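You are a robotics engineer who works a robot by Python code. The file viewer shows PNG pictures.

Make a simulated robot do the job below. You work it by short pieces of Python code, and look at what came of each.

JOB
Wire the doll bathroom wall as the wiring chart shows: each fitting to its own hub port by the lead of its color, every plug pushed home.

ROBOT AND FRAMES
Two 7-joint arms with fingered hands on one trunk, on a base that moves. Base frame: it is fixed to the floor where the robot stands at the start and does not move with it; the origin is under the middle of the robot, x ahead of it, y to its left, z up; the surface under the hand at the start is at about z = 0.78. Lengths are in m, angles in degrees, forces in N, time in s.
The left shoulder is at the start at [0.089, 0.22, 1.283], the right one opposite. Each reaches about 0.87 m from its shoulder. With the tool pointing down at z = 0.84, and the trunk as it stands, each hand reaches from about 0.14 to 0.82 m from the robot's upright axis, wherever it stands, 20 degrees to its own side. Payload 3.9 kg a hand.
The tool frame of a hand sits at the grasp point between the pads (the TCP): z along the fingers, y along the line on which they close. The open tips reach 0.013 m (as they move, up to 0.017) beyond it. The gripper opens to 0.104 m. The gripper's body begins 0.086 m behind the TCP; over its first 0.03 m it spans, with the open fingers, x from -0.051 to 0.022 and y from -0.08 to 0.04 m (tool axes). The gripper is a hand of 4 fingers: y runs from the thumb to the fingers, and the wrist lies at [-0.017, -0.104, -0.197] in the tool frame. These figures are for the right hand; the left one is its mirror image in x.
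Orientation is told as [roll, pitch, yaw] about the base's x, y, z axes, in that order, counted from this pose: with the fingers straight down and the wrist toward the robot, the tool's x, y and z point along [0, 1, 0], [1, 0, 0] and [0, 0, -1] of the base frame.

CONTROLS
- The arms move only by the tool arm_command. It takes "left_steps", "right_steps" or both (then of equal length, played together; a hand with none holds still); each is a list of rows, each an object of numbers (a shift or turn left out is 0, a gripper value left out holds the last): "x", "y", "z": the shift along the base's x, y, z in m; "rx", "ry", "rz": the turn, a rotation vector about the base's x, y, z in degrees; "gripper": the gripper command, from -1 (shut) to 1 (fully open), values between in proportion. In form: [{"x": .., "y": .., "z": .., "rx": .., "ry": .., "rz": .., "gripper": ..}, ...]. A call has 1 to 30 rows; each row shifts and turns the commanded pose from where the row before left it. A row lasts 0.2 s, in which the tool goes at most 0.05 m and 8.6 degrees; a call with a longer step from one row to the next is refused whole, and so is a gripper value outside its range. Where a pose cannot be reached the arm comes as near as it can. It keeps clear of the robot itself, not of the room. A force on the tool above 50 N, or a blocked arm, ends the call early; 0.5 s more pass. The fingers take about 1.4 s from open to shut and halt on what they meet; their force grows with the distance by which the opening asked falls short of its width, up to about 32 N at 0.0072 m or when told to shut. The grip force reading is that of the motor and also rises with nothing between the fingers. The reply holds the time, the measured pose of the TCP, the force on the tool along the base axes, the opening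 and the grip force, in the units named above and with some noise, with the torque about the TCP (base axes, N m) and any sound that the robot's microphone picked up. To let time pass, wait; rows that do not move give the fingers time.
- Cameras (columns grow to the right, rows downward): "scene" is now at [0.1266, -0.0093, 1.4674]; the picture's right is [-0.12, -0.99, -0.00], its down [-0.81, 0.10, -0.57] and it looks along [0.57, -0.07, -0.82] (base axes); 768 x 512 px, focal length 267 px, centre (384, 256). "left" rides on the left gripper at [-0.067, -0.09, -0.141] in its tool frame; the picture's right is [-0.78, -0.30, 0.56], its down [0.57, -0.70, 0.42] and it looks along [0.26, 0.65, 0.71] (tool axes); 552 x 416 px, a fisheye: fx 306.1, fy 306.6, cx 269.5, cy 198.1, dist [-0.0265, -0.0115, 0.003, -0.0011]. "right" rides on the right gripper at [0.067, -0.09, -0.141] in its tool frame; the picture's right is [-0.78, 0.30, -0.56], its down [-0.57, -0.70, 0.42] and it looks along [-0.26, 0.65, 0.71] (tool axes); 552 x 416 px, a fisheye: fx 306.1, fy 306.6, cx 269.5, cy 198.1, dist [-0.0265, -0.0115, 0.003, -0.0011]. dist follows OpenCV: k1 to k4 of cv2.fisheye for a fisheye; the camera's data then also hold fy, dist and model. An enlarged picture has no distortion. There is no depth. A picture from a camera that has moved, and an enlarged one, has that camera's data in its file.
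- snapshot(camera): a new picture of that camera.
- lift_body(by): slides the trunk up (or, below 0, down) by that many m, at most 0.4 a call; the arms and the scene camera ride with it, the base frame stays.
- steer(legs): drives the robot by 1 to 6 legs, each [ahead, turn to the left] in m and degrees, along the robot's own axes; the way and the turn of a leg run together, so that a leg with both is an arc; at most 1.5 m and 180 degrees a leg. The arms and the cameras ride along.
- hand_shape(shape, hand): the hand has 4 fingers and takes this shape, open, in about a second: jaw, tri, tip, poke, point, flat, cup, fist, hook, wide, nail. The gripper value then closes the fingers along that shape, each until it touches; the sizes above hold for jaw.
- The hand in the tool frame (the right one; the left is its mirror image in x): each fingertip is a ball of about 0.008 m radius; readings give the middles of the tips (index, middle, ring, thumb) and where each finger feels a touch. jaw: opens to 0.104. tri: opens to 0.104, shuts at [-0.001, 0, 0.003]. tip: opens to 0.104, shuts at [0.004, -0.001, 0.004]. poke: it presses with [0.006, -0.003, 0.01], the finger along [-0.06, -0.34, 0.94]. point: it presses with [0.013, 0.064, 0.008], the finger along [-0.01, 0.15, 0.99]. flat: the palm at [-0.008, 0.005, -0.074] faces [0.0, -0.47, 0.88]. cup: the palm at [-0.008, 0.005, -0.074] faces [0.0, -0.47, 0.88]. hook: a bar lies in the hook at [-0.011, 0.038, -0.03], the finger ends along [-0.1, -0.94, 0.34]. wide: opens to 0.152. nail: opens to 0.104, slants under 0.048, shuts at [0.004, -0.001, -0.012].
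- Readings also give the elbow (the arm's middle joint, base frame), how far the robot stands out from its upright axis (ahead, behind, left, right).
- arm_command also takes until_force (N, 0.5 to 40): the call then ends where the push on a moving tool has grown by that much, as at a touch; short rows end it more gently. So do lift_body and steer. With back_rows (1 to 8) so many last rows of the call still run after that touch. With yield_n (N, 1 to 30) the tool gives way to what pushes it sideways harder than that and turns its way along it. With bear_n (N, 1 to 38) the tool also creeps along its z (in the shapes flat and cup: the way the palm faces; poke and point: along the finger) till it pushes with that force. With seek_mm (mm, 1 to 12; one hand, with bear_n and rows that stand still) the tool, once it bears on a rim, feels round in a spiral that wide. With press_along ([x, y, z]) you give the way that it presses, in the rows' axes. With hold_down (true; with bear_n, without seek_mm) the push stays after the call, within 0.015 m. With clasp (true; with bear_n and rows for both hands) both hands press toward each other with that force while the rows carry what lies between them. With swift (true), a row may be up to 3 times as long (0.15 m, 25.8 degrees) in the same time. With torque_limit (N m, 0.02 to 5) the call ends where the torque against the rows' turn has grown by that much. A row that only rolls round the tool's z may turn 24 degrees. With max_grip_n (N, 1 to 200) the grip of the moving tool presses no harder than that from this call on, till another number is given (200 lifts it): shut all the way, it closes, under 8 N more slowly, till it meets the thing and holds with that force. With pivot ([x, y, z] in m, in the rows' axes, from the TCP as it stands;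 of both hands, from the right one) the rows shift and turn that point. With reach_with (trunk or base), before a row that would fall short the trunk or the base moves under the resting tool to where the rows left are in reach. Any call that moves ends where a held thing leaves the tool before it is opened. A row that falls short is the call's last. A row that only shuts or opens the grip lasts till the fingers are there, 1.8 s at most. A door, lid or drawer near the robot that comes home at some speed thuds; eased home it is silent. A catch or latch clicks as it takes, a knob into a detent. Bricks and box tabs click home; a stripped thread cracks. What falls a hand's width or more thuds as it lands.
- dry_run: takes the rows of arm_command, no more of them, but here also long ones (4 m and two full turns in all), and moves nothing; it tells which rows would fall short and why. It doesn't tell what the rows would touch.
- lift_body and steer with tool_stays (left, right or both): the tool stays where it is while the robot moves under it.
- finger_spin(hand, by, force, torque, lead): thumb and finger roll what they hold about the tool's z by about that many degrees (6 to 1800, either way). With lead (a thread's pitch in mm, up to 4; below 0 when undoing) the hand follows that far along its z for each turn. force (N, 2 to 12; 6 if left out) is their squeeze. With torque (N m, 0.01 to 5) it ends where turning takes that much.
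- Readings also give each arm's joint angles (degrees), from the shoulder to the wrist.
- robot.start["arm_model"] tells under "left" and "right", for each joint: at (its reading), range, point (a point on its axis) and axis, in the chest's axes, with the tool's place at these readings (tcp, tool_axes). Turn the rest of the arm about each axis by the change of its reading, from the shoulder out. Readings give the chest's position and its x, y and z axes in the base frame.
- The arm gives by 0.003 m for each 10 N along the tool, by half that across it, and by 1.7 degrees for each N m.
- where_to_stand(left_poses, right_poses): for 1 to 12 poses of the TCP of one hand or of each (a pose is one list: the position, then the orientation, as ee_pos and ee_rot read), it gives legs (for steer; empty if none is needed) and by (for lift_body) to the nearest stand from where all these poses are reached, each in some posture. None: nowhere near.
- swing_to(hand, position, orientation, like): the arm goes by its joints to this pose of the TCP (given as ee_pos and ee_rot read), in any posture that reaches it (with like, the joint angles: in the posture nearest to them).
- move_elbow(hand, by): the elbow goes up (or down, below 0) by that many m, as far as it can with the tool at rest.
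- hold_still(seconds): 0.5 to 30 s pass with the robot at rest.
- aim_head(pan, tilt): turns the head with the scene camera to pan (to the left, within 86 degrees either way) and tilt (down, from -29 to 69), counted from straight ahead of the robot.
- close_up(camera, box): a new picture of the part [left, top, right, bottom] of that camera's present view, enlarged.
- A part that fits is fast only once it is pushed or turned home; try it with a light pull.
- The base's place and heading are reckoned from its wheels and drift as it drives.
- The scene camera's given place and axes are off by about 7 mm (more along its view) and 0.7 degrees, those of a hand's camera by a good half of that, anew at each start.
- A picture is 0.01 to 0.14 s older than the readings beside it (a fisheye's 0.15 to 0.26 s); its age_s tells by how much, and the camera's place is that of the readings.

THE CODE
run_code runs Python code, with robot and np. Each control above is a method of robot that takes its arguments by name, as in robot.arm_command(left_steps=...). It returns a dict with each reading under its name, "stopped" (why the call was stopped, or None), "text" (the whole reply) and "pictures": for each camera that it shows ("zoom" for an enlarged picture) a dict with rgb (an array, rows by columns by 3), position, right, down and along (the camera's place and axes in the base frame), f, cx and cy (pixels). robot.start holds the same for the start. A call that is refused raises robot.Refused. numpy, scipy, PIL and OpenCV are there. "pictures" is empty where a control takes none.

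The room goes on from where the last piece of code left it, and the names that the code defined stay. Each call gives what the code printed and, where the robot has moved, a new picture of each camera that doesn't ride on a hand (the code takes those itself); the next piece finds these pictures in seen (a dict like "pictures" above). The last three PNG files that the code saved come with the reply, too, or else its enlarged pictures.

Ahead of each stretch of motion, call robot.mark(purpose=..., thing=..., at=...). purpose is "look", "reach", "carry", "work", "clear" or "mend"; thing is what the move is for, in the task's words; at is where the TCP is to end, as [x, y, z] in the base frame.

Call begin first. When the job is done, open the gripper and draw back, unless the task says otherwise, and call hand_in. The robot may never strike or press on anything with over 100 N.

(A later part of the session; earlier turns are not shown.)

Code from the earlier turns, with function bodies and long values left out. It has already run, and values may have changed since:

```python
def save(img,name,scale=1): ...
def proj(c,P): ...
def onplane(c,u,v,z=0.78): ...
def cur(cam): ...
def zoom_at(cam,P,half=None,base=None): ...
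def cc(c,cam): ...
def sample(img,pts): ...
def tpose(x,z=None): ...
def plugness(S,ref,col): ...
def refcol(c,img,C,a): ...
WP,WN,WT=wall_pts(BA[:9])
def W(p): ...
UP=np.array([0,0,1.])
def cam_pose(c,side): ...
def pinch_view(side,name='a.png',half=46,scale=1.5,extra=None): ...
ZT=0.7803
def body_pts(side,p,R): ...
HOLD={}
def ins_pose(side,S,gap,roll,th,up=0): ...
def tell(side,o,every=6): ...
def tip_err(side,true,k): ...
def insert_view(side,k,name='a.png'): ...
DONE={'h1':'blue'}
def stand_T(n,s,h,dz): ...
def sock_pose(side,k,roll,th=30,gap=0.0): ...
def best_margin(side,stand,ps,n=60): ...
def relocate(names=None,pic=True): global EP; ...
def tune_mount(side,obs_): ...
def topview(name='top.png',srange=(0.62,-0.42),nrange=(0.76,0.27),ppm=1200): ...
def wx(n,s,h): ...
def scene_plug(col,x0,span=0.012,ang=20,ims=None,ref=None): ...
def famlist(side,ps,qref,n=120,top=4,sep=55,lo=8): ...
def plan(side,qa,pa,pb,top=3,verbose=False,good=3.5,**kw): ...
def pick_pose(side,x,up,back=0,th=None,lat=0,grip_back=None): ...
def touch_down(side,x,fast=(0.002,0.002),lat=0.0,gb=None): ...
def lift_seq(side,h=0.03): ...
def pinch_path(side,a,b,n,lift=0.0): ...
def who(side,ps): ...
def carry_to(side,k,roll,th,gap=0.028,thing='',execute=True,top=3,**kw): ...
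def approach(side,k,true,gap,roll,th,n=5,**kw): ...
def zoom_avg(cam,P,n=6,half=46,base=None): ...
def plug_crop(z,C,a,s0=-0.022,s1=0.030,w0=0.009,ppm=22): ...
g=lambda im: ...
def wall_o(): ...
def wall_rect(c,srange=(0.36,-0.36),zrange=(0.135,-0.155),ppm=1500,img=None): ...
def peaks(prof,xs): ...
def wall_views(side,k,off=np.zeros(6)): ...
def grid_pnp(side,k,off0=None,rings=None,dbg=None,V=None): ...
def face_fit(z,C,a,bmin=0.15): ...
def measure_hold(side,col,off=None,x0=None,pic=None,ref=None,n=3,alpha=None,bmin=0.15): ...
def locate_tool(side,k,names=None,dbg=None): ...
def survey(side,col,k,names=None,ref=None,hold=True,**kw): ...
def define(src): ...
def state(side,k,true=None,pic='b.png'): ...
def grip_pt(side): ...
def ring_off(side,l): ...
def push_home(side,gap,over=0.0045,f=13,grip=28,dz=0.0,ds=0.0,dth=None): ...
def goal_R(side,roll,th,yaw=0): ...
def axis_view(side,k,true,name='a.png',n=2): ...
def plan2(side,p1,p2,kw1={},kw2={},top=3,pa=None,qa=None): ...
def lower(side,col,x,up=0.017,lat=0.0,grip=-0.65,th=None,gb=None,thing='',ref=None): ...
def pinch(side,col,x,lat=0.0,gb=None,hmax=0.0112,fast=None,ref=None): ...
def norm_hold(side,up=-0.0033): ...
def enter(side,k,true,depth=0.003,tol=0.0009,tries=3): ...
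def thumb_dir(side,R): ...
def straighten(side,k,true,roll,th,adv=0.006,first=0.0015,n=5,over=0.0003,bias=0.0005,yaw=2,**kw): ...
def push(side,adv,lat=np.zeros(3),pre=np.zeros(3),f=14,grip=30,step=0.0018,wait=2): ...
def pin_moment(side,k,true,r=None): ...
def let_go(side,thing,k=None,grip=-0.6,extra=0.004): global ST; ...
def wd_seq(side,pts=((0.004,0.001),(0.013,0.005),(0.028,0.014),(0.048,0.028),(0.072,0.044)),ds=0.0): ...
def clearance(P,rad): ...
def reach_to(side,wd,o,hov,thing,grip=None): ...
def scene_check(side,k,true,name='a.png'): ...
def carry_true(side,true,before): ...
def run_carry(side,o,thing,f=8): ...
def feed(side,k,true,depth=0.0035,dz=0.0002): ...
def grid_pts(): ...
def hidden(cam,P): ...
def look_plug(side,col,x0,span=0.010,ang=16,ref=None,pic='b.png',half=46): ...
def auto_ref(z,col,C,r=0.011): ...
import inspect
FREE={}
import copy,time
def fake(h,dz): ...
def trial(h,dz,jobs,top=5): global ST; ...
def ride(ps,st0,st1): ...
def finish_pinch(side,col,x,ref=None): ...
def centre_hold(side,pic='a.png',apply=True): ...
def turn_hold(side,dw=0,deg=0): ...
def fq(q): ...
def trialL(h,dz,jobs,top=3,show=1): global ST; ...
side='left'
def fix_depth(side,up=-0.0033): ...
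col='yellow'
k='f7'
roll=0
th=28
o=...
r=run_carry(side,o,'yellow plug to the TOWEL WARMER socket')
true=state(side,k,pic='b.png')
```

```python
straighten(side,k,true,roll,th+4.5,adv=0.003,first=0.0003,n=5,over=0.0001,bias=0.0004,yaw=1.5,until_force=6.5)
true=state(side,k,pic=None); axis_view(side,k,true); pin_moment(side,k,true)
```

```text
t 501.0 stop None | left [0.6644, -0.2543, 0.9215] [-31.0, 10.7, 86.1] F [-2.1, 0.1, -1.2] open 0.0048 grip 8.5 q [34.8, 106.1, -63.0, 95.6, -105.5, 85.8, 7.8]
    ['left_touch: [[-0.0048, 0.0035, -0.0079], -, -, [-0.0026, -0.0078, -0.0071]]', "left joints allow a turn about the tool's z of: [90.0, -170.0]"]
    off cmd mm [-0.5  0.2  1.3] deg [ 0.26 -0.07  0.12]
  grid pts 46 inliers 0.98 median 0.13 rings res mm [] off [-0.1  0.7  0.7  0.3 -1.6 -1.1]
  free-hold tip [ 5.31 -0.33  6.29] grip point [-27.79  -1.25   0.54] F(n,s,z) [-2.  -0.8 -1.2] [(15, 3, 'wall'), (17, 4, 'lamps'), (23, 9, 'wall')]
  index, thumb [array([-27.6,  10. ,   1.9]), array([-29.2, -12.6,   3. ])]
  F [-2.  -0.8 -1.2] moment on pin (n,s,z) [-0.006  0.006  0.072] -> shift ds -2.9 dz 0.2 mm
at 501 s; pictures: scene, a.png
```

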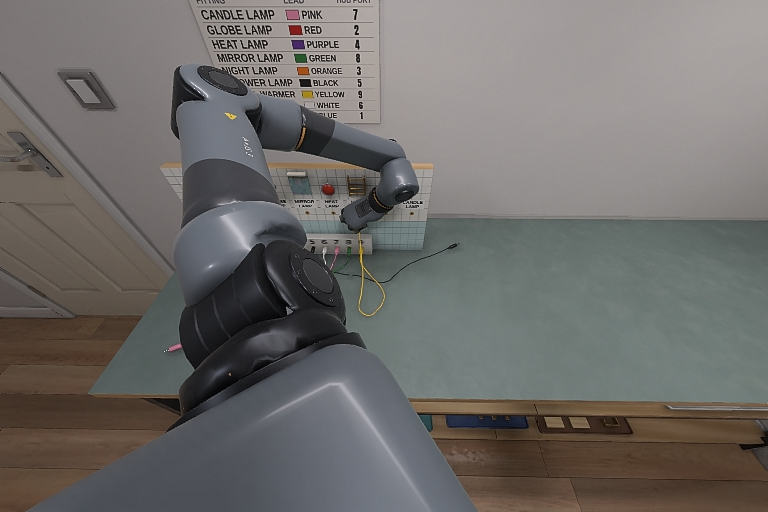

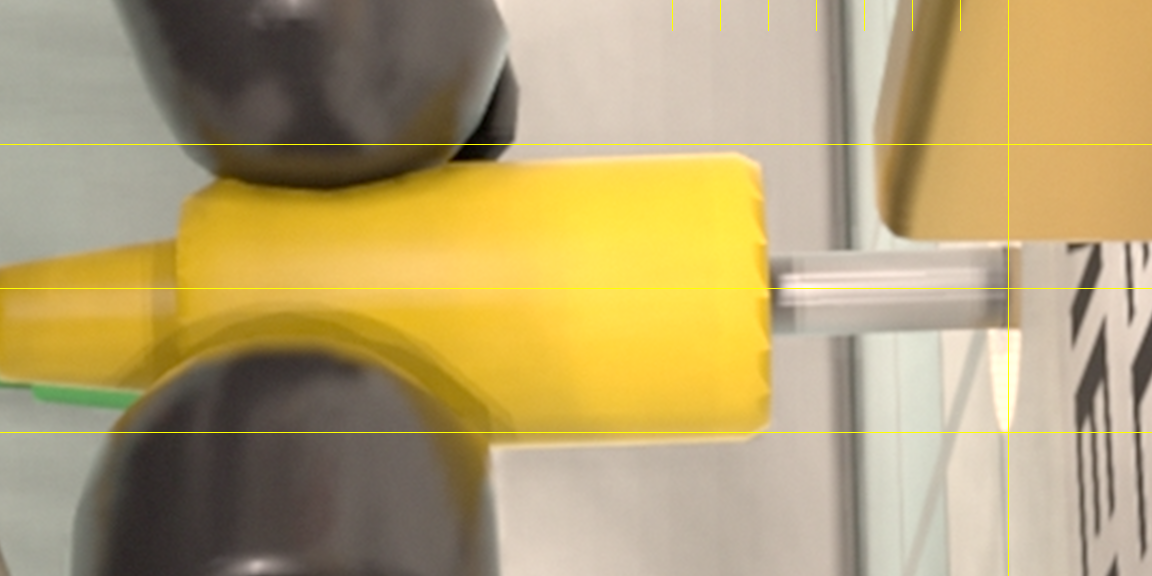

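```python
td=thumb_dir(side,true[1])
r=push(side,0.0095,lat=td*0.0020,pre=-td*0.0002-UP*0.0003,grip=21,f=11)
true=state(side,k,pic=None); axis_view(side,k,true); pin_moment(side,k,true)
```

```text
t 502.9 stop None | left [0.67, -0.2577, 0.9204] [-30.9, 10.7, 86.2] F [-6.5, 5.8, -0.6] open 0.003 grip 20.6 q [35.0, 105.0, -62.8, 93.6, -105.8, 85.9, 6.5]
    ['left_touch: [[-0.006, 0.0025, -0.0069], -, -, [-0.0004, -0.0075, -0.0074]]', "left joints allow a turn about the tool's z of: [90.0, -160.0]"]
    off cmd mm [-2.9  2.3  0.5] deg [0.27 0.03 0.2 ]
  torque [-0.03, -0.02, 0.04]
  grid pts 33 inliers 0.94 median 0.21 rings res mm [] off [ 1.   0.3  0.3  1.9 -1.7  0.1]
  free-hold tip [11.55 -0.08  5.3 ] grip point [-21.57  -1.    -0.31] F(n,s,z) [-8.3  2.7 -0.6] [(9, 3, 'wall'), (13, 4, 'lamps'), (19, 9, 'wall')]
  index, thumb [array([-21.4,  10.3,   1. ]), array([-24.3, -12.6,   2.6])]
  F [-8.3  2.7 -0.6] moment on pin (n,s,z) [ 0.009  0.042 -0.021] -> shift ds 0.9 dz 1.2 mm
at 503 s; pictures: scene, a.png
```

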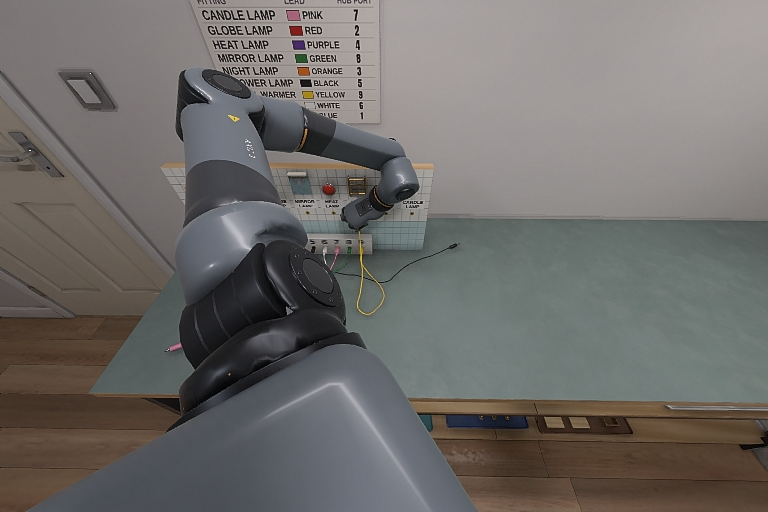

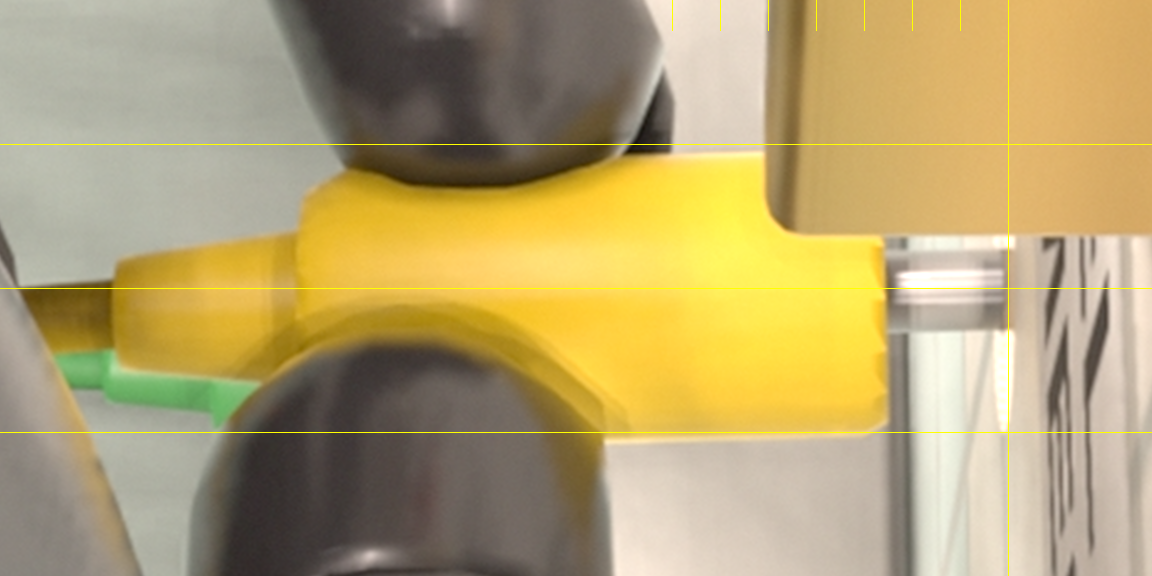

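```python
r=push(side,0.0085,lat=td*0.0006+UP*0.0002,pre=-td*0.0005+UP*0.0004,grip=21,f=9,wait=0)
insert_view(side,k,'b.png')
```

```text
t 504.4 stop None | left [0.6762, -0.26, 0.9192] [-30.9, 10.7, 86.2] F [-11.4, 7.6, 0.5] open 0.0027 grip 20.8 q [35.1, 104.4, -62.7, 92.2, -105.9, 85.9, 5.6]
    ['left_touch: [[-0.0067, 0.0029, -0.0069], -, -, [-0.0012, -0.0057, -0.0079]]', "left joints allow a turn about the tool's z of: [90.0, -160.0]", 'heard: snap']
    off cmd mm [-4.4  3.5 -1.3] deg [0.27 0.03 0.2 ]
  torque [-0.05, -0.06, 0.03]
at 504 s; pictures: scene, b.png
```

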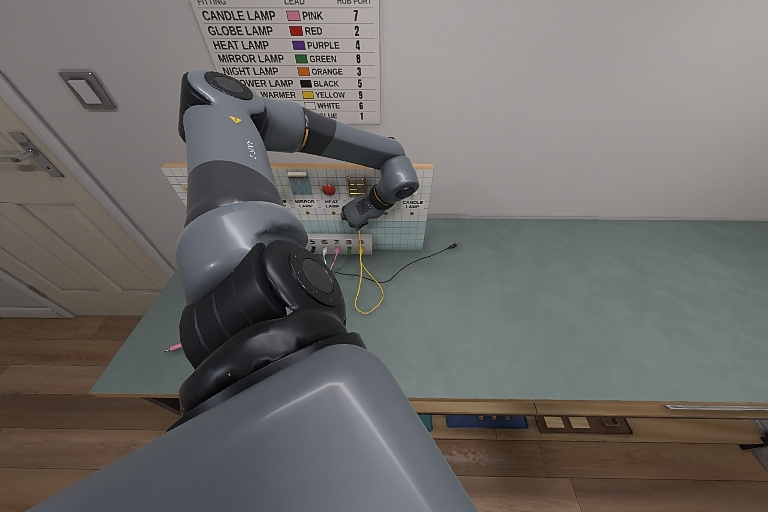

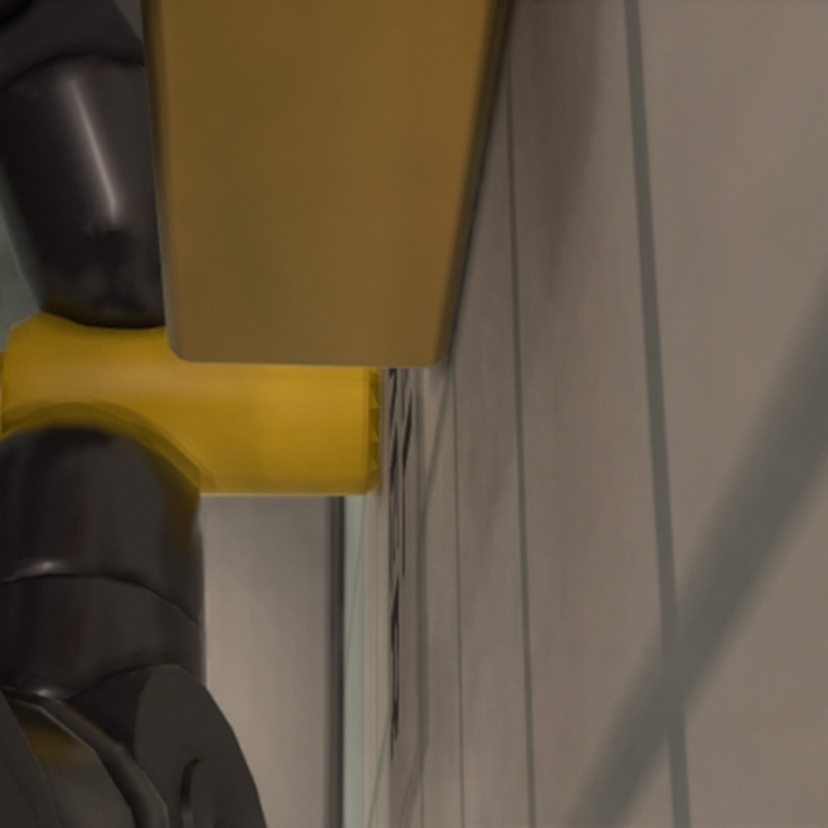

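```python
DONE['f7']='yellow'; let_go(side,'yellow plug in the TOWEL WARMER socket')
col='black'; k='f8'; roll=0; th=27; BACK=0.0074
print([ (t_,who(side,sock_pose(side,k,0,t_))) for t_ in(26,30,34)])
FW=((0.005,0),(0.016,0.001),(0.036,0.003),(0.062,0.007),(0.088,0.012))
wd=wd_seq(side,FW,ds=-0.012); ims=[]
_,n,s,hh=FREE['k1']; x=scene_plug(col,wx(n,s,hh),ims=ims,ref='auto'); hov=pick_pose(side,x,0.045,back=0.008); save(ims[0],'a.png')
o1,o2=plan2(side,hov,sock_pose(side,k,roll,th,0.045),kw1=dict(zmin=0.88,nmax=0.64),kw2=dict(zmin=0.88,nmax=0.62),pa=wd[-1],top=3); tell(side,o1,6); print(who(side,hov),who(side,pick_pose(side,x,0.009)),clearance(*body_pts(side,*pick_pose(side,x,0.009))))
```

```text
t 506.4 stop None | left [0.6736, -0.2573, 0.9198] [-31.0, 10.7, 86.1] F [0.4, 0.4, -0.7] open 0.0215 grip 0.0 q [34.7, 105.3, -62.8, 93.7, -105.7, 85.5, 6.4]
    ["left joints allow a turn about the tool's z of: [90.0, -160.0]"]
[(26, [(-4, 10, 'lamps'), (3, 3, 'wall'), (7, 4, 'wall')]), (30, [(3, 3, 'wall'), (4, 10, 'lamps'), (10, 4, 'wall')]), (34, [(4, 3, 'wall'), (12, 4, 'wall'), (12, 10, 'lamps')])]
black n,s [ 0.7494 -0.2664] head -62.6 0.87 0.73
  reach ('cost 0.6 mg 22 rows 13 simerr 0.000', [48, 67, -65, 67, -132, 69, -41], [48, 67, -64, 67, -132, 69, -41], 0.019) 
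     then ('cost 0.7 mg 17 rows 14 simerr 0.000', [40, 95, -59, 93, -105, 98, 10], [39, 95, -57, 93, -105, 99, 9], 0.019)
cost 0.56 margin 22 {'wall': 0.019, 'lamps': 0.062, 'hub': 0.112, 'room': 0.14, 'table': 0.034, 'plugs': 0.066}
     [0.629 0.022 0.946] head -1 elev 8 [  35  111  -62  112 -104   89   19]
     [ 0.631 -0.013  0.94 ] head -7 elev 6 [  36  106  -60  111 -106   90   15]
     [ 0.631 -0.049  0.935] head -14 elev 4 [  38  102  -59  109 -109   91   10]
     [ 0.63  -0.086  0.93 ] head -21 elev 3 [  40   97  -59  108 -111   92    5]
     [ 0.627 -0.124  0.927] head -28 elev 1 [  42   92  -58  106 -114   93   -1]
     [ 0.623 -0.163  0.923] head -35 elev 1 [  45   88  -58  103 -116   93   -6]
     [ 0.622 -0.201  0.918] head -42 elev 0 [  47   83  -59  100 -118   91  -12]
     [ 0.627 -0.234  0.909] head -48 elev -0 [  49   79  -59   96 -121   89  -19]
     [ 0.647 -0.258  0.892] head -54 elev 0 [  50   75  -61   89 -123   85  -26]
     [ 0.688 -0.264  0.864] head -58 elev 0 [  49   71  -62   80 -127   78  -33]
     [ 0.742 -0.253  0.825] head -63 elev 0 [  48   67  -65   67 -132   69  -41]
[(19, 7, 'wall'), (24, 5, 'wall'), (34, 6, 'wall')] [(-2, 5, 'table'), (1, 1, 'table'), (5, 3, 'table')] {'wall': np.float64(0.021312514732844484), 'lamps': np.float64(0.11066824844246535), 'hub': np.float64(0.17955542250100798), 'room': np.float64(0.13600899818161583), 'table': np.float64(-0.0017902077984531702), 'plugs': np.float64(0.20858354657223016)}
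at 506 s; pictures: scene, b.png, a.png
```

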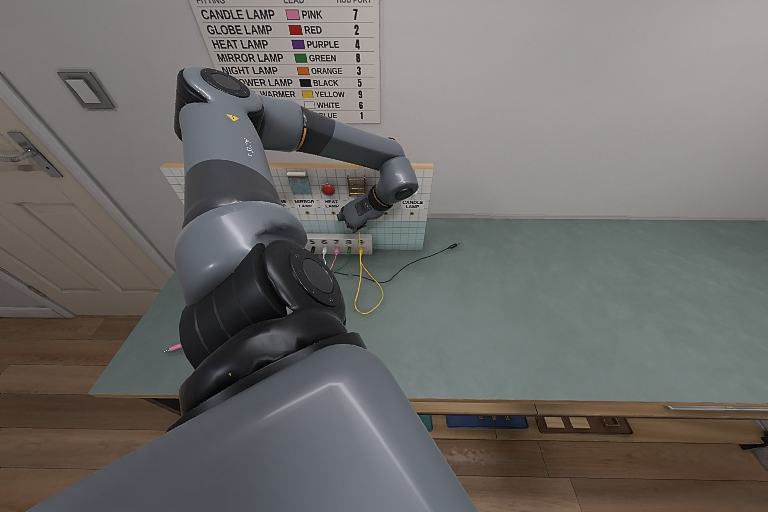

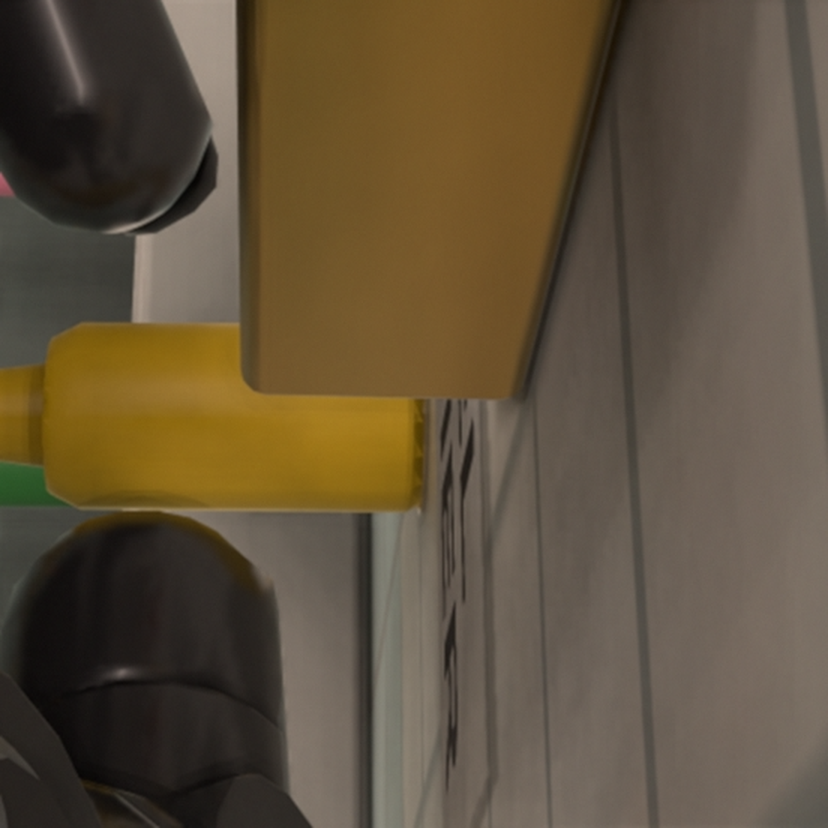

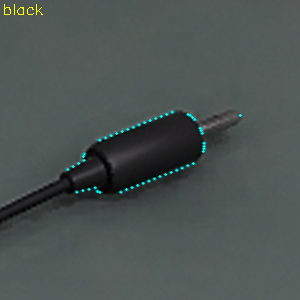

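```python
r=reach_to(side,wd,o1,hov,'second black plug')
z=cc(zoom_at(side,tpose(x)[0],half=46,base=cc(cur(side),side)),side); C,a=tpose(x); l=np.cross(UP,a)
print(sample(z['rgb'].astype(float),proj(z,C+np.linspace(-0.014,0.014,15)[:,None]*l)).round().astype(int).tolist())
x,_,_=look_plug(side,col,x); save(cur(side)['rgb'],'a.png',1.5)
```

```text
every row is in reach
t 510.6 stop None | left [0.5791, -0.5302, 0.8109] [-23.7, 8.0, 25.3] F [-0.3, -1.1, -0.1] open 0.0215 grip 0.1 q [47.7, 67.2, -64.0, 68.2, -132.5, 69.3, -40.4]
    ["left joints allow a turn about the tool's z of: [60.0, -80.0]"]
    off cmd mm [ 1.3  1.3 -0.8] deg [ 0.13 -0.18  0.09]
[[70, 69, 62], [60, 60, 54], [56, 57, 50], [41, 41, 37], [25, 23, 21], [27, 24, 23], [43, 39, 36], [50, 45, 43], [33, 29, 27], [30, 26, 23], [46, 47, 41], [70, 71, 64], [72, 74, 66], [75, 77, 68], [77, 78, 69]]
plug [ 0.5712 -0.5542] n,s [ 0.7462 -0.2769] head -62.6 inl 0.08 sc 0.35 | pinch rel (fwd,left,up) mm [-23.7   7.   45.8]
at 511 s; pictures: scene, b.png, a.png
```

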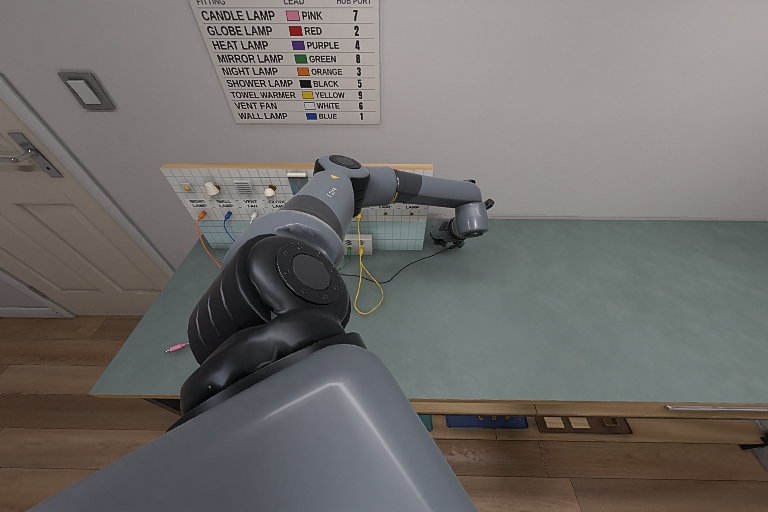

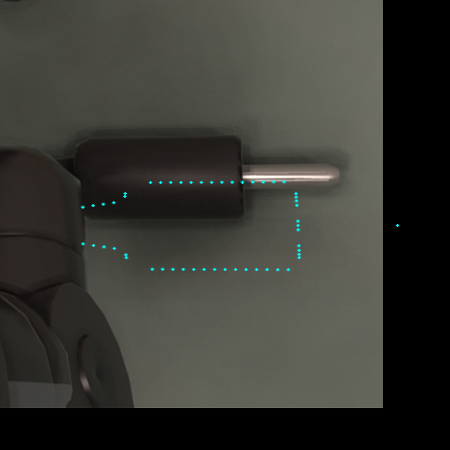

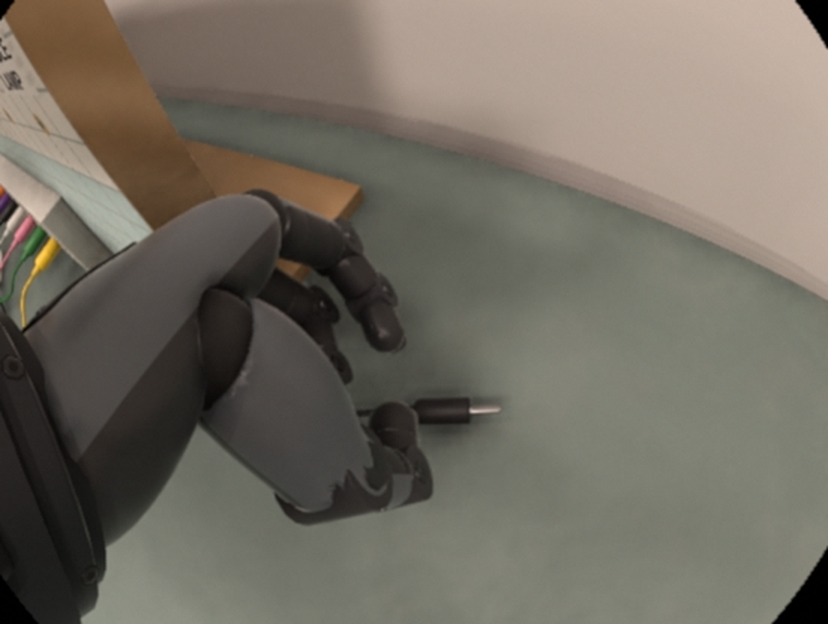

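```python
define(inspect.getsource(plugness).replace("(0.095-(S[...,1]","(0.095+GOFF-(S[...,1]")); GOFF=-0.11
_,n,s,hh=FREE['k1']; x,_,_=look_plug(side,col,wx(n,s,hh),span=0.006,ang=8)
b=cc(cur(side),side); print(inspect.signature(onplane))
for uv in((361,187),(303,268)): print(W(onplane(b,uv[0]/1.5,uv[1]/1.5,ZT+0.012)))
P,rad=body_pts(side,*pick_pose(side,x,0.009)); print([(i,W(p).round(3).tolist(),r_) for i,(p,r_) in enumerate(zip(P,rad)) if i in(1,2,5,7)])
```

```text
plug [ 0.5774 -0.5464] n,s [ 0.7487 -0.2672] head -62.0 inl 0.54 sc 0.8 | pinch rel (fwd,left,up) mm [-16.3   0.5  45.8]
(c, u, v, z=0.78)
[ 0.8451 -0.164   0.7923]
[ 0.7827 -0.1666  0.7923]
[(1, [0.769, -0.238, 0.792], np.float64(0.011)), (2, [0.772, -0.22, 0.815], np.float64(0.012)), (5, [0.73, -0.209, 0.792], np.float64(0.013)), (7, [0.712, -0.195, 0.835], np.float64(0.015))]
at 511 s; pictures: b.png
```

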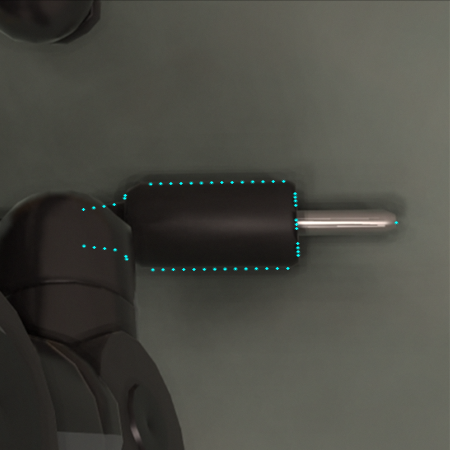

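```python
x2,inl,sc=lower(side,col,x,up=0.016,lat=0,grip=-0.63,thing='second black plug'); pinch_view(side,'a.png',half=56,scale=1.2)
```

```text
t 511.9 stop None | left [0.578, -0.5387, 0.7818] [-23.5, 8.3, 25.9] F [0.2, -0.7, -0.5] open 0.0183 grip 0.0 q [47.5, 61.6, -64.6, 60.4, -133.5, 66.5, -41.1]
    ["left joints allow a turn about the tool's z of: [50.0, -60.0]"]
    off cmd mm [ 0.1  1.7 -0.1] deg [ 0.25 -0.1   0.13]
plug [ 0.5783 -0.5448] n,s [ 0.7489 -0.2654] head -61.7 inl 0.5 sc 0.75 | pinch rel (fwd,left,up) mm [-6.1 -0.7 15.3]
at 512 s; pictures: scene, b.png, a.png
```

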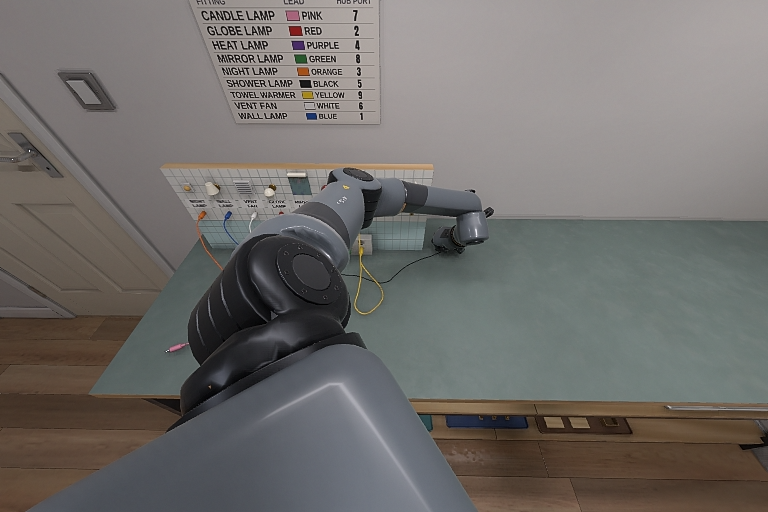

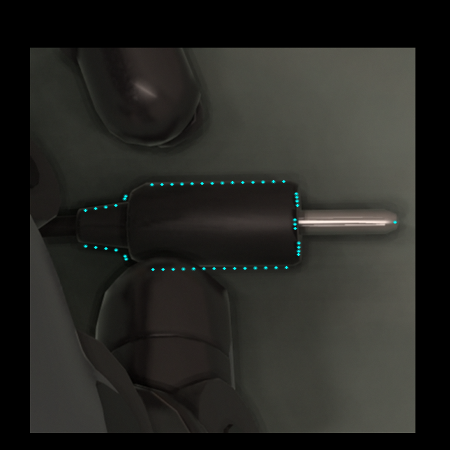

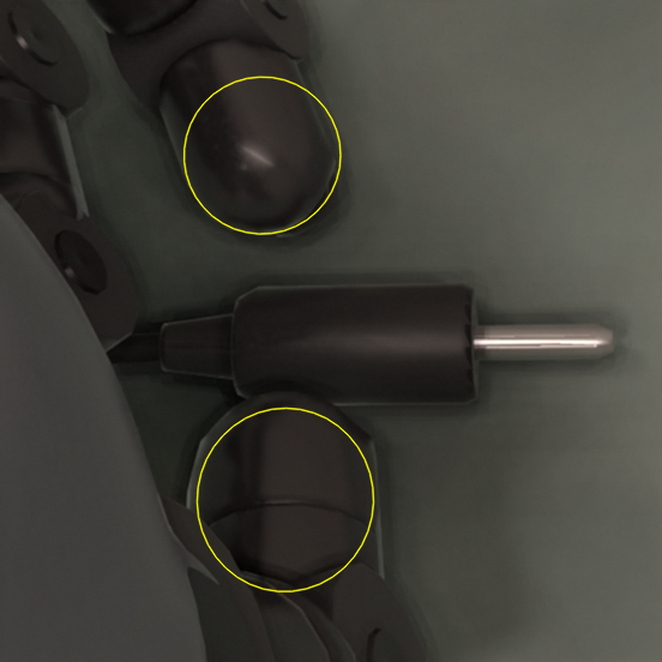

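```python
x=x2; BACK=0.0071; th=29; roll=3
ok=pinch(side,col,x,lat=0,hmax=0.0118); print(ok)
if ok:
    norm_hold(side); o=carry_to(side,k,roll,th,thing='black plug to the SHOWER LAMP socket',execute=False,top=2,zmin=0.88,nmax=0.62); print(o['ok'],len(o['all']))
```

```text
t 513.5 stop stopped in row 6 (left hand): the force on the tool changed by as much as was asked; the commanded pose now lies on the row's line, as far along as the tool got | left [0.578, -0.5376, 0.7761] [-23.5, 8.3, 25.9] F [-0.5, 0.6, 0.6] open 0.0195 grip 0.3 q [47.3, 61.2, -64.8, 59.9, -133.7, 66.0, -41.1]
    ['left_touch: [[-0.004, 0.0206, -0.0052], -, -, -]', "left joints allow a turn about the tool's z of: [50.0, -60.0]", "stopped in row 6 (left hand): the force on the tool changed by as much as was asked; the commanded pose now lies on the row's line, as far along as the tool got"]
    off cmd mm [0. 0. 0.] deg [0. 0. 0.]
   pinch height mm 10.9 torque [0.01, 0.02, -0.03]
t 515.5 stop None | left [0.578, -0.5375, 0.7758] [-23.5, 8.3, 25.9] F [-0.3, -0.5, 2.6] open 0.0076 grip 5.0 q [47.2, 60.9, -64.8, 59.4, -133.8, 65.8, -41.1]
    ['left_mean force: [0.04, 0.32, 3.13]', 'left_touch: [[-0.0048, 0.004, -0.0105], -, -, [-0.0018, -0.0061, -0.0093]]', 'right_mean force: [0.01, -0.04, -0.07]', "left joints allow a turn about the tool's z of: [50.0, -60.0]"]
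[[-0.0071, 0.0096, -0.0125], [0.0117, -0.0033, -0.055], [0.0298, -0.0057, -0.0627], [0.0001, -0.0135, -0.0137]]
   pinch height mm 9.8
plug [ 0.5791 -0.5441] n,s [ 0.7493 -0.2645] head -61.3 inl 0.46 sc 0.76 | pinch rel (fwd,left,up) mm [-7.4 -0.2  9.8]
  plug centre from pinch (fwd,left,up) mm [ 7.4  0.3 -3.9] tilt 24.7 side 0.6
True
     ('cost 0.7 mg 21 rows 14 simerr 0.000', [38, 97, -58, 95, -105, 94, 11], [37, 97, -57, 95, -105, 94, 11], 0.021)
     ('cost 5.6 mg 15 rows 29 simerr 0.000', [17, 95, -39, 116, 72, -99, -150], [18, 95, -41, 116, 73, -98, -150], 0.021)
every row is in reach
cost 0.67 margin 21 {'wall': 0.021, 'lamps': 0.031, 'hub': 0.088, 'room': 0.137, 'table': 0.032, 'plugs': 0.044}
     [ 0.745 -0.258  0.823] head -62 elev -0 [  48   65  -64   65 -132   69  -41]
     [ 0.682 -0.267  0.863] head -58 elev -1 [  49   70  -62   79 -126   79  -34]
     [ 0.635 -0.26   0.892] head -54 elev -2 [  49   74  -60   89 -122   86  -27]
     [ 0.613 -0.238  0.908] head -49 elev -2 [  48   78  -59   96 -118   90  -20]
     [ 0.605 -0.212  0.915] head -43 elev -3 [  47   81  -58  100 -116   92  -14]
     [ 0.604 -0.183  0.918] head -37 elev -2 [  45   85  -58  102 -114   93   -8]
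     [ 0.608 -0.155  0.918] head -30 elev -2 [  43   88  -57  103 -112   94   -3]
     [ 0.615 -0.128  0.918] head -23 elev -2 [  41   90  -57  103 -110   94    2]
     [ 0.627 -0.101  0.92 ] head -16 elev -1 [  40   93  -58  102 -108   94    6]
     [ 0.648 -0.072  0.924] head -8 elev 1 [  39   95  -58   99 -106   94    9]
     [ 0.675 -0.041  0.932] head -0 elev 4 [  38   97  -58   95 -105   94   11]
True 20
at 516 s; pictures: scene, b.png, a.png
```

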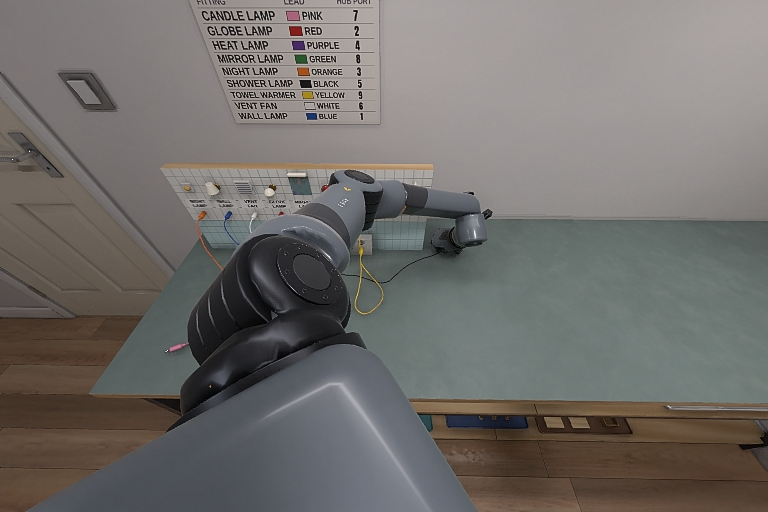

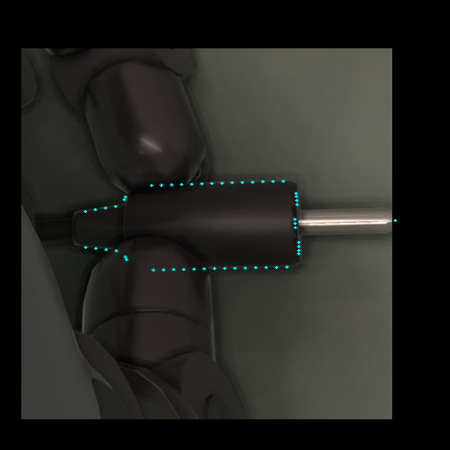

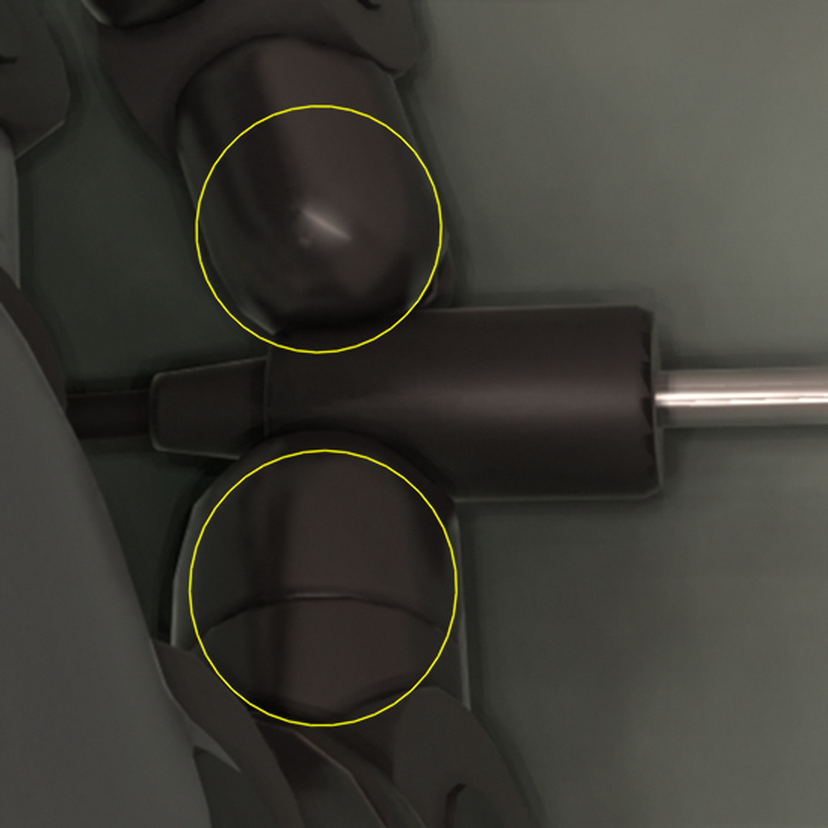

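```python
r=run_carry(side,o,'black plug to the SHOWER LAMP socket')
save(cur(side)['rgb'],'b.png',1.5)
if not r['stopped']:
    p,R=cam_pose(cur(side),side); z=cc(zoom_at(side,p+R@HOLD[side]['C'],half=46,base=cc(cur(side),side)),side); ref=refcol(z,z['rgb'].astype(float),p+R@(HOLD[side]['C']+HOLD[side]['a']*0.005),R@HOLD[side]['a'])
    H0_=copy.deepcopy(HOLD[side]); true=survey(side,col,k,names=['f8','f9'],ref=ref); centre_hold(side,apply=False)
```

```text
t 519.9 stop None | left [0.603, -0.3132, 0.9169] [-26.5, 12.7, 86.6] F [-0.1, -0.3, 0.6] open 0.0057 grip 3.8 q [36.8, 96.7, -56.8, 95.1, -105.4, 93.7, 11.4]
    ['left_touch: [[-0.0049, 0.0029, -0.0111], -, -, [-0.0017, -0.0074, -0.011]]', "left joints allow a turn about the tool's z of: [100.0, -140.0]"]
    off cmd mm [ 0.7 -2.3 -1.4] deg [-0.22 -0.05 -0.22]
  grid pts 258 inliers 0.98 median 0.20 rings res mm [ 0.09  0.04  0.03 -0.32] off [-0.4  1.3 -0.8  0.5 -3.8  2.2]
  plug centre from pinch (fwd,left,up) mm [ 8.2  0.  -3.8] tilt 26.2 side 2.1
  fit [0.38] coarse 0.75 face alpha 1.6 (np.float64(0.69), np.float64(0.75)) res mm side 0.05 {4: [0.35, 0.32, 0.59, 0.59], 5: [-0.52]} prior [-0.2  0.4 -1.5]
  rings ['f8', 'f9'] tip - socket (n,s,z) mm [-26.53  -1.72  -2.22] axis yaw 1.5 elev 2.7 camera [-42. -52. 158.]
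[[4.75, -0.04, 5.84, 0.61], [8.25, -0.06, 5.86, 0.6], [15.25, -0.7, 1.3, 0.36], [18.75, 0.38, 1.38, 0.31], [22.0, -0.08, 1.8, 0.48], [-16.75, -0.04, 2.56, 0.63]]
shift mm -0.05 turn -0.06
  plug centre from pinch (fwd,left,up) mm [ 8.2  0.1 -3.8] tilt 26.2 side 2.2
at 520 s; pictures: scene, b.png, survey.png, a.png
```

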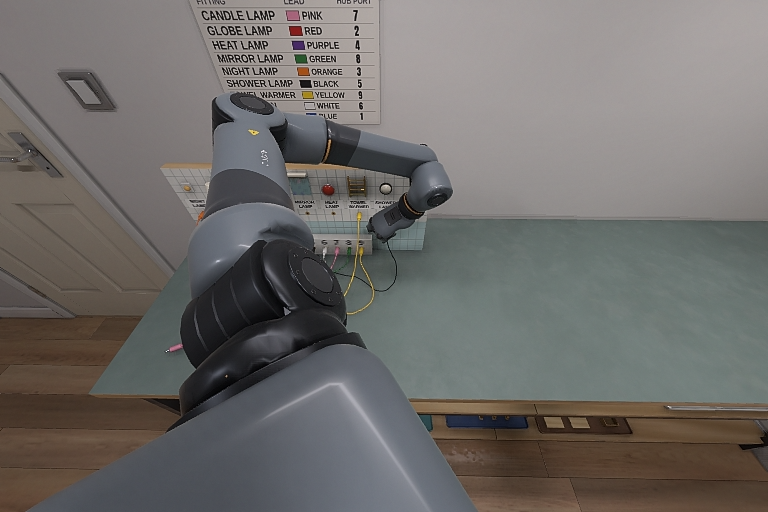

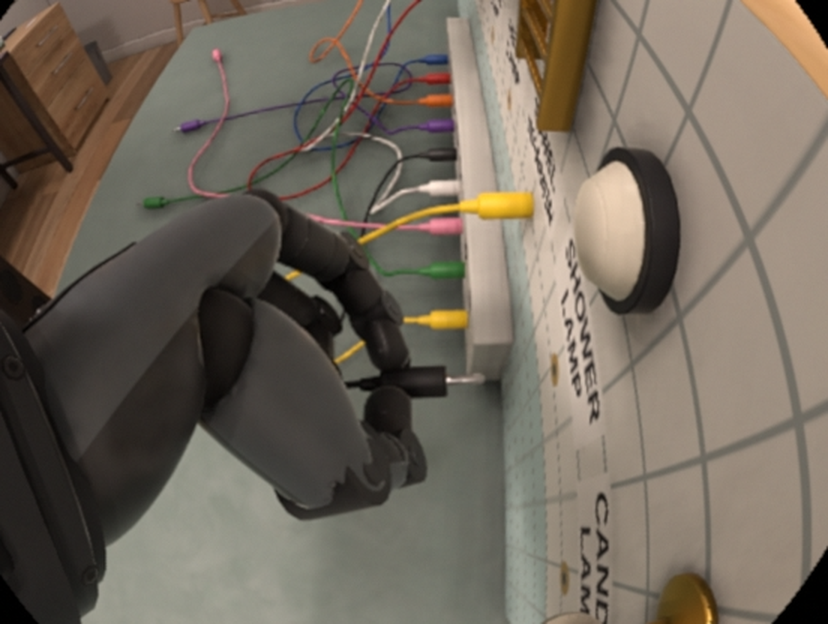

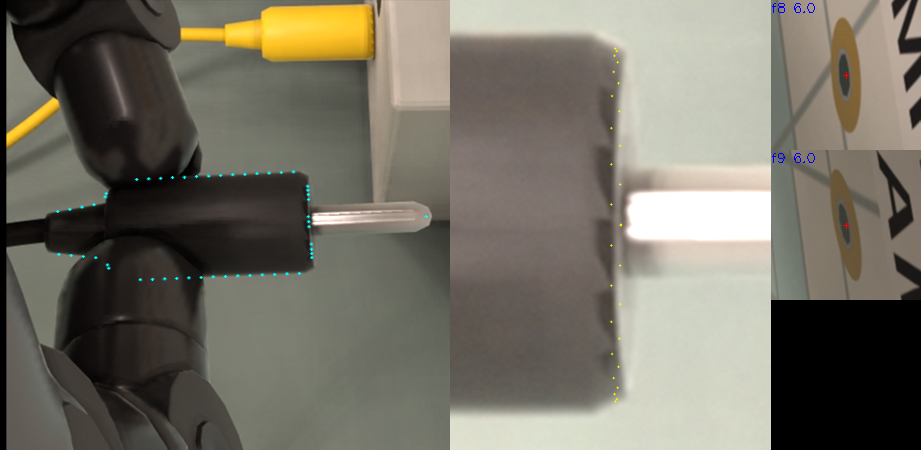

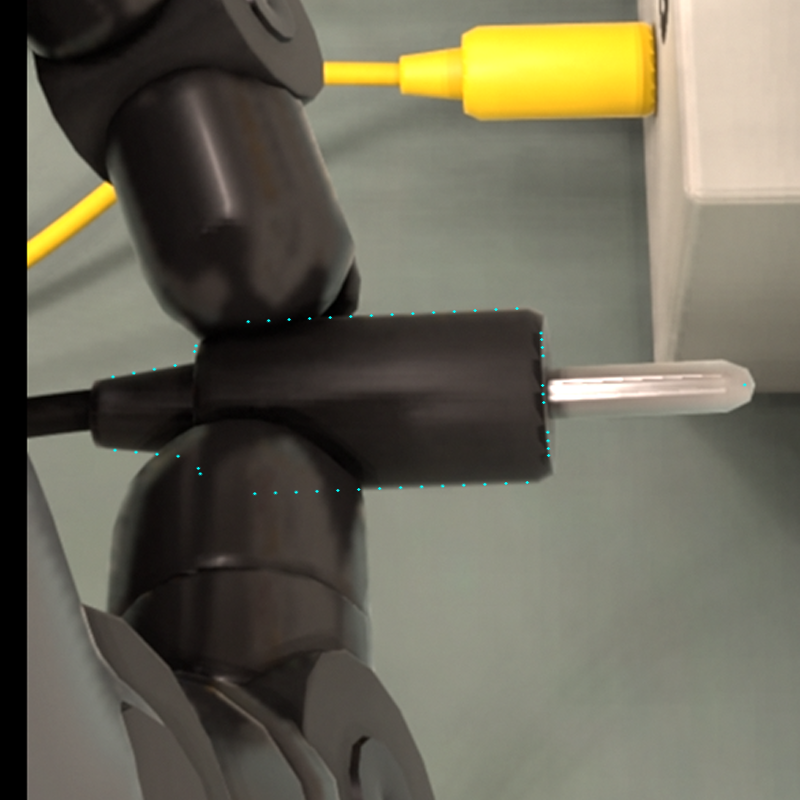

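```python
im,z,_=measure_hold(side,col,ref=ref,alpha=4.1,bmin=0.35); fix_depth(side); print(tip_err(side,true,k)*1000)
print(who(side,ins_pose(side,WP[k],-0.003,roll,th)))
robot.mark(purpose='carry',thing='black plug to the SHOWER LAMP socket',at=[float(v) for v in ins_pose(side,WP[k],0.004,roll,th)[0]])
approach(side,k,true,0.0043,roll,th,n=6,until_force=2.5)
true=survey(side,col,k,names=['f8','f9'],ref=ref,alpha=4.1,bmin=0.35); fix_depth(side); print(tip_err(side,true,k)*1000,who(side,true)); insert_view(side,k,'b.png')
```

```text
plug centre from pinch (fwd,left,up) mm [ 8.3 -0.1 -3.7] tilt 23.8 side 1.1
  fit [0.35] coarse 0.70 face alpha 4.1 (np.float64(0.86), np.float64(0.41)) res mm side 0.03 {4: [0.25, 0.12, 0.6, 0.6], 5: [-0.27]} prior [-0.1  0.6 -1.2]
  at pinch (fwd,left,up) [ 0.14 -0.43 -3.3 ] moved -0.43
[-26.2896  -2.4094  -0.2156]
[(18, 3, 'wall'), (18, 10, 'lamps'), (19, 9, 'wall')]
t 521.5 stop None | left [0.6238, -0.3189, 0.9166] [-26.5, 12.7, 86.5] F [-0.5, -0.3, 0.0] open 0.0059 grip 4.0 q [37.2, 95.7, -56.8, 90.6, -106.1, 93.2, 7.8]
    ['left_touch: [[-0.0048, 0.0036, -0.0112], -, -, [-0.0021, -0.0068, -0.0114]]', "left joints allow a turn about the tool's z of: [100.0, -140.0]"]
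    off cmd mm [ 0.3 -1.5 -1.9] deg [-0.34  0.05 -0.02]
  grid pts 112 inliers 0.98 median 0.32 rings res mm [] off [-1.3  0.6 -0.6 -0.3 -0.4 -2.2]
  plug centre from pinch (fwd,left,up) mm [ 8.7 -0.5 -3.5] tilt 23.7 side 0.9
  fit [0.37] coarse 0.67 face alpha 4.1 (np.float64(0.86), np.float64(0.54)) res mm side 0.04 {4: [0.01, 0.1, 0.6, 0.6], 5: [-0.07]} prior [-0.1  0.6 -0.8]
  rings [] tip - socket (n,s,z) mm [-3.68  0.82 -0.73] axis yaw 0.5 elev 5.4 camera [-20. -48. 157.]
  at pinch (fwd,left,up) [ 0.12 -0.73 -3.3 ] moved -0.25
[-3.6675  0.7499 -0.4962] [(22, 9, 'wall'), (24, 10, 'lamps'), (25, 3, 'wall')]
at 522 s; pictures: scene, survey.png, b.png
```

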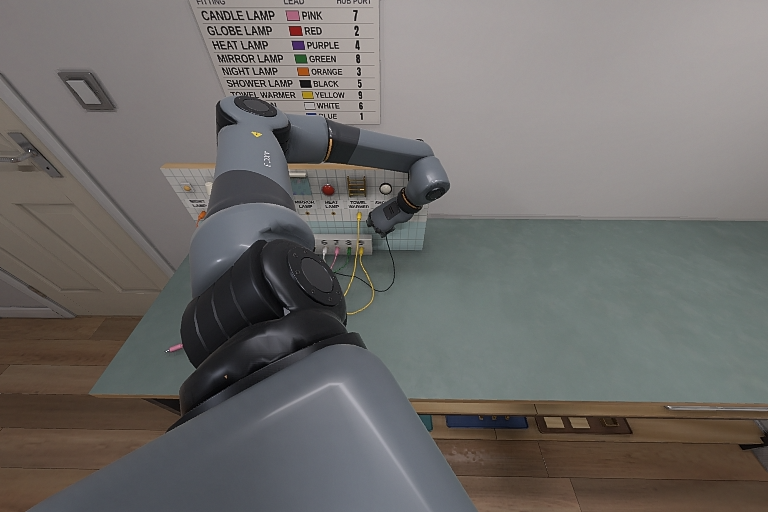

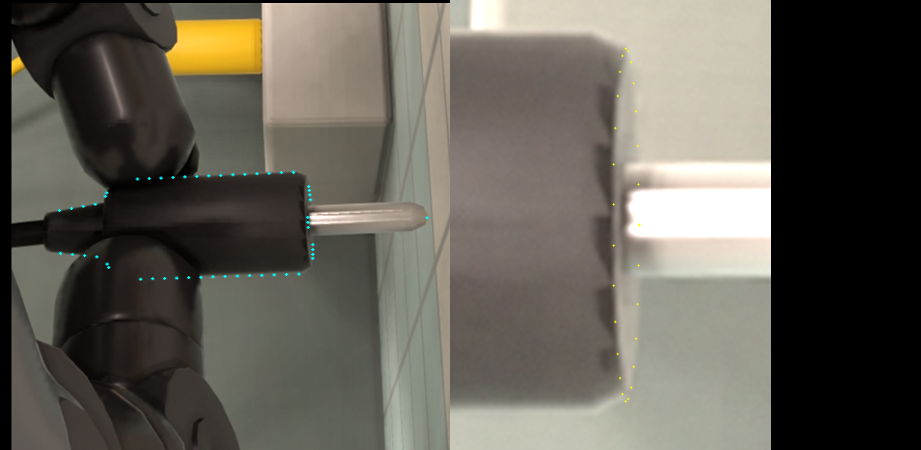

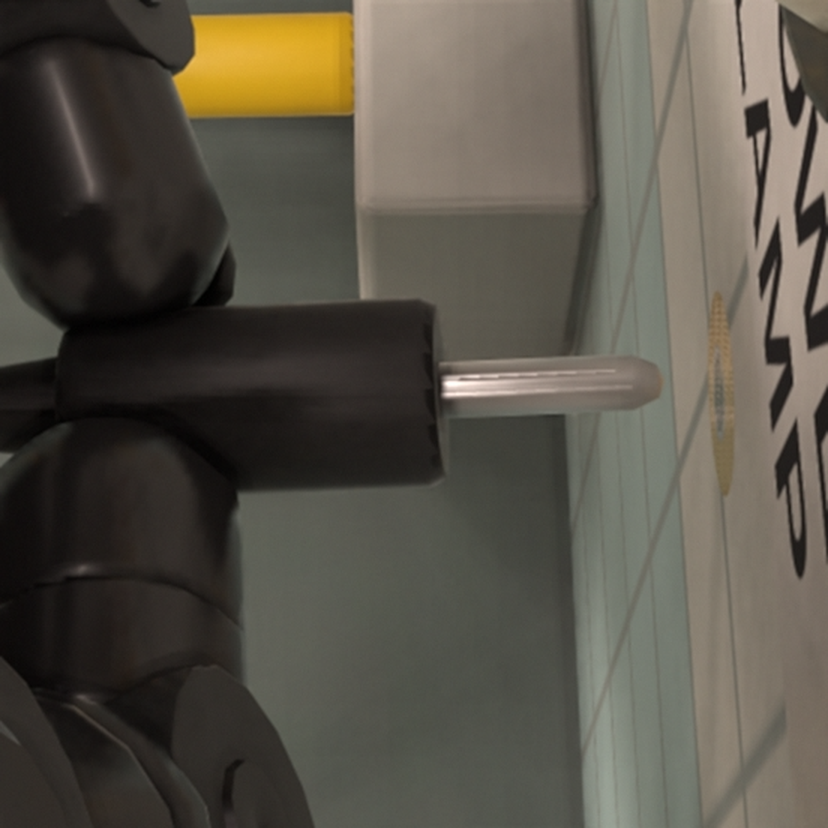

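```python
turn_hold(side,-0.00025,0); print(tip_err(side,true,k)*1000)
robot.mark(purpose='work',thing='black plug into the SHOWER LAMP socket',at=[float(v) for v in ins_pose(side,WP[k],-0.014,roll,th+4)[0]])
feed(side,k,true,depth=0.003,dz=0.0004)
true=state(side,k,pic=None); axis_view(side,k,true)
```

```text
[-3.6764  0.9888 -0.4229]
t 523.1 stop None | left [0.6299, -0.3218, 0.9169] [-26.5, 12.7, 86.5] F [-0.8, 0.3, 0.5] open 0.0059 grip 3.7 q [37.4, 95.2, -56.8, 89.3, -106.4, 93.2, 6.8]
    ['left_touch: [[-0.005, 0.0024, -0.0097], -, -, [-0.003, -0.0063, -0.0099]]', "left joints allow a turn about the tool's z of: [100.0, -140.0]"]
    off cmd mm [ 0.7 -0.8 -2.4] deg [-0.34  0.05 -0.02]
  grid pts 86 inliers 1.00 median 0.19 rings res mm [] off [-0.1  0.9 -0.8  0.3 -1.3 -1.8]
  free-hold tip [ 2.62 -0.06  0.81] grip point [-31.71  -0.32  -2.44] F(n,s,z) [-0.9 -0.   0.5] [(18, 10, 'lamps'), (19, 3, 'wall'), (20, 9, 'wall')]
  index, thumb [array([-32.4,  10.1,  -0.4]), array([-31. , -13.1,   2.3])]
at 523 s; pictures: scene, a.png
```

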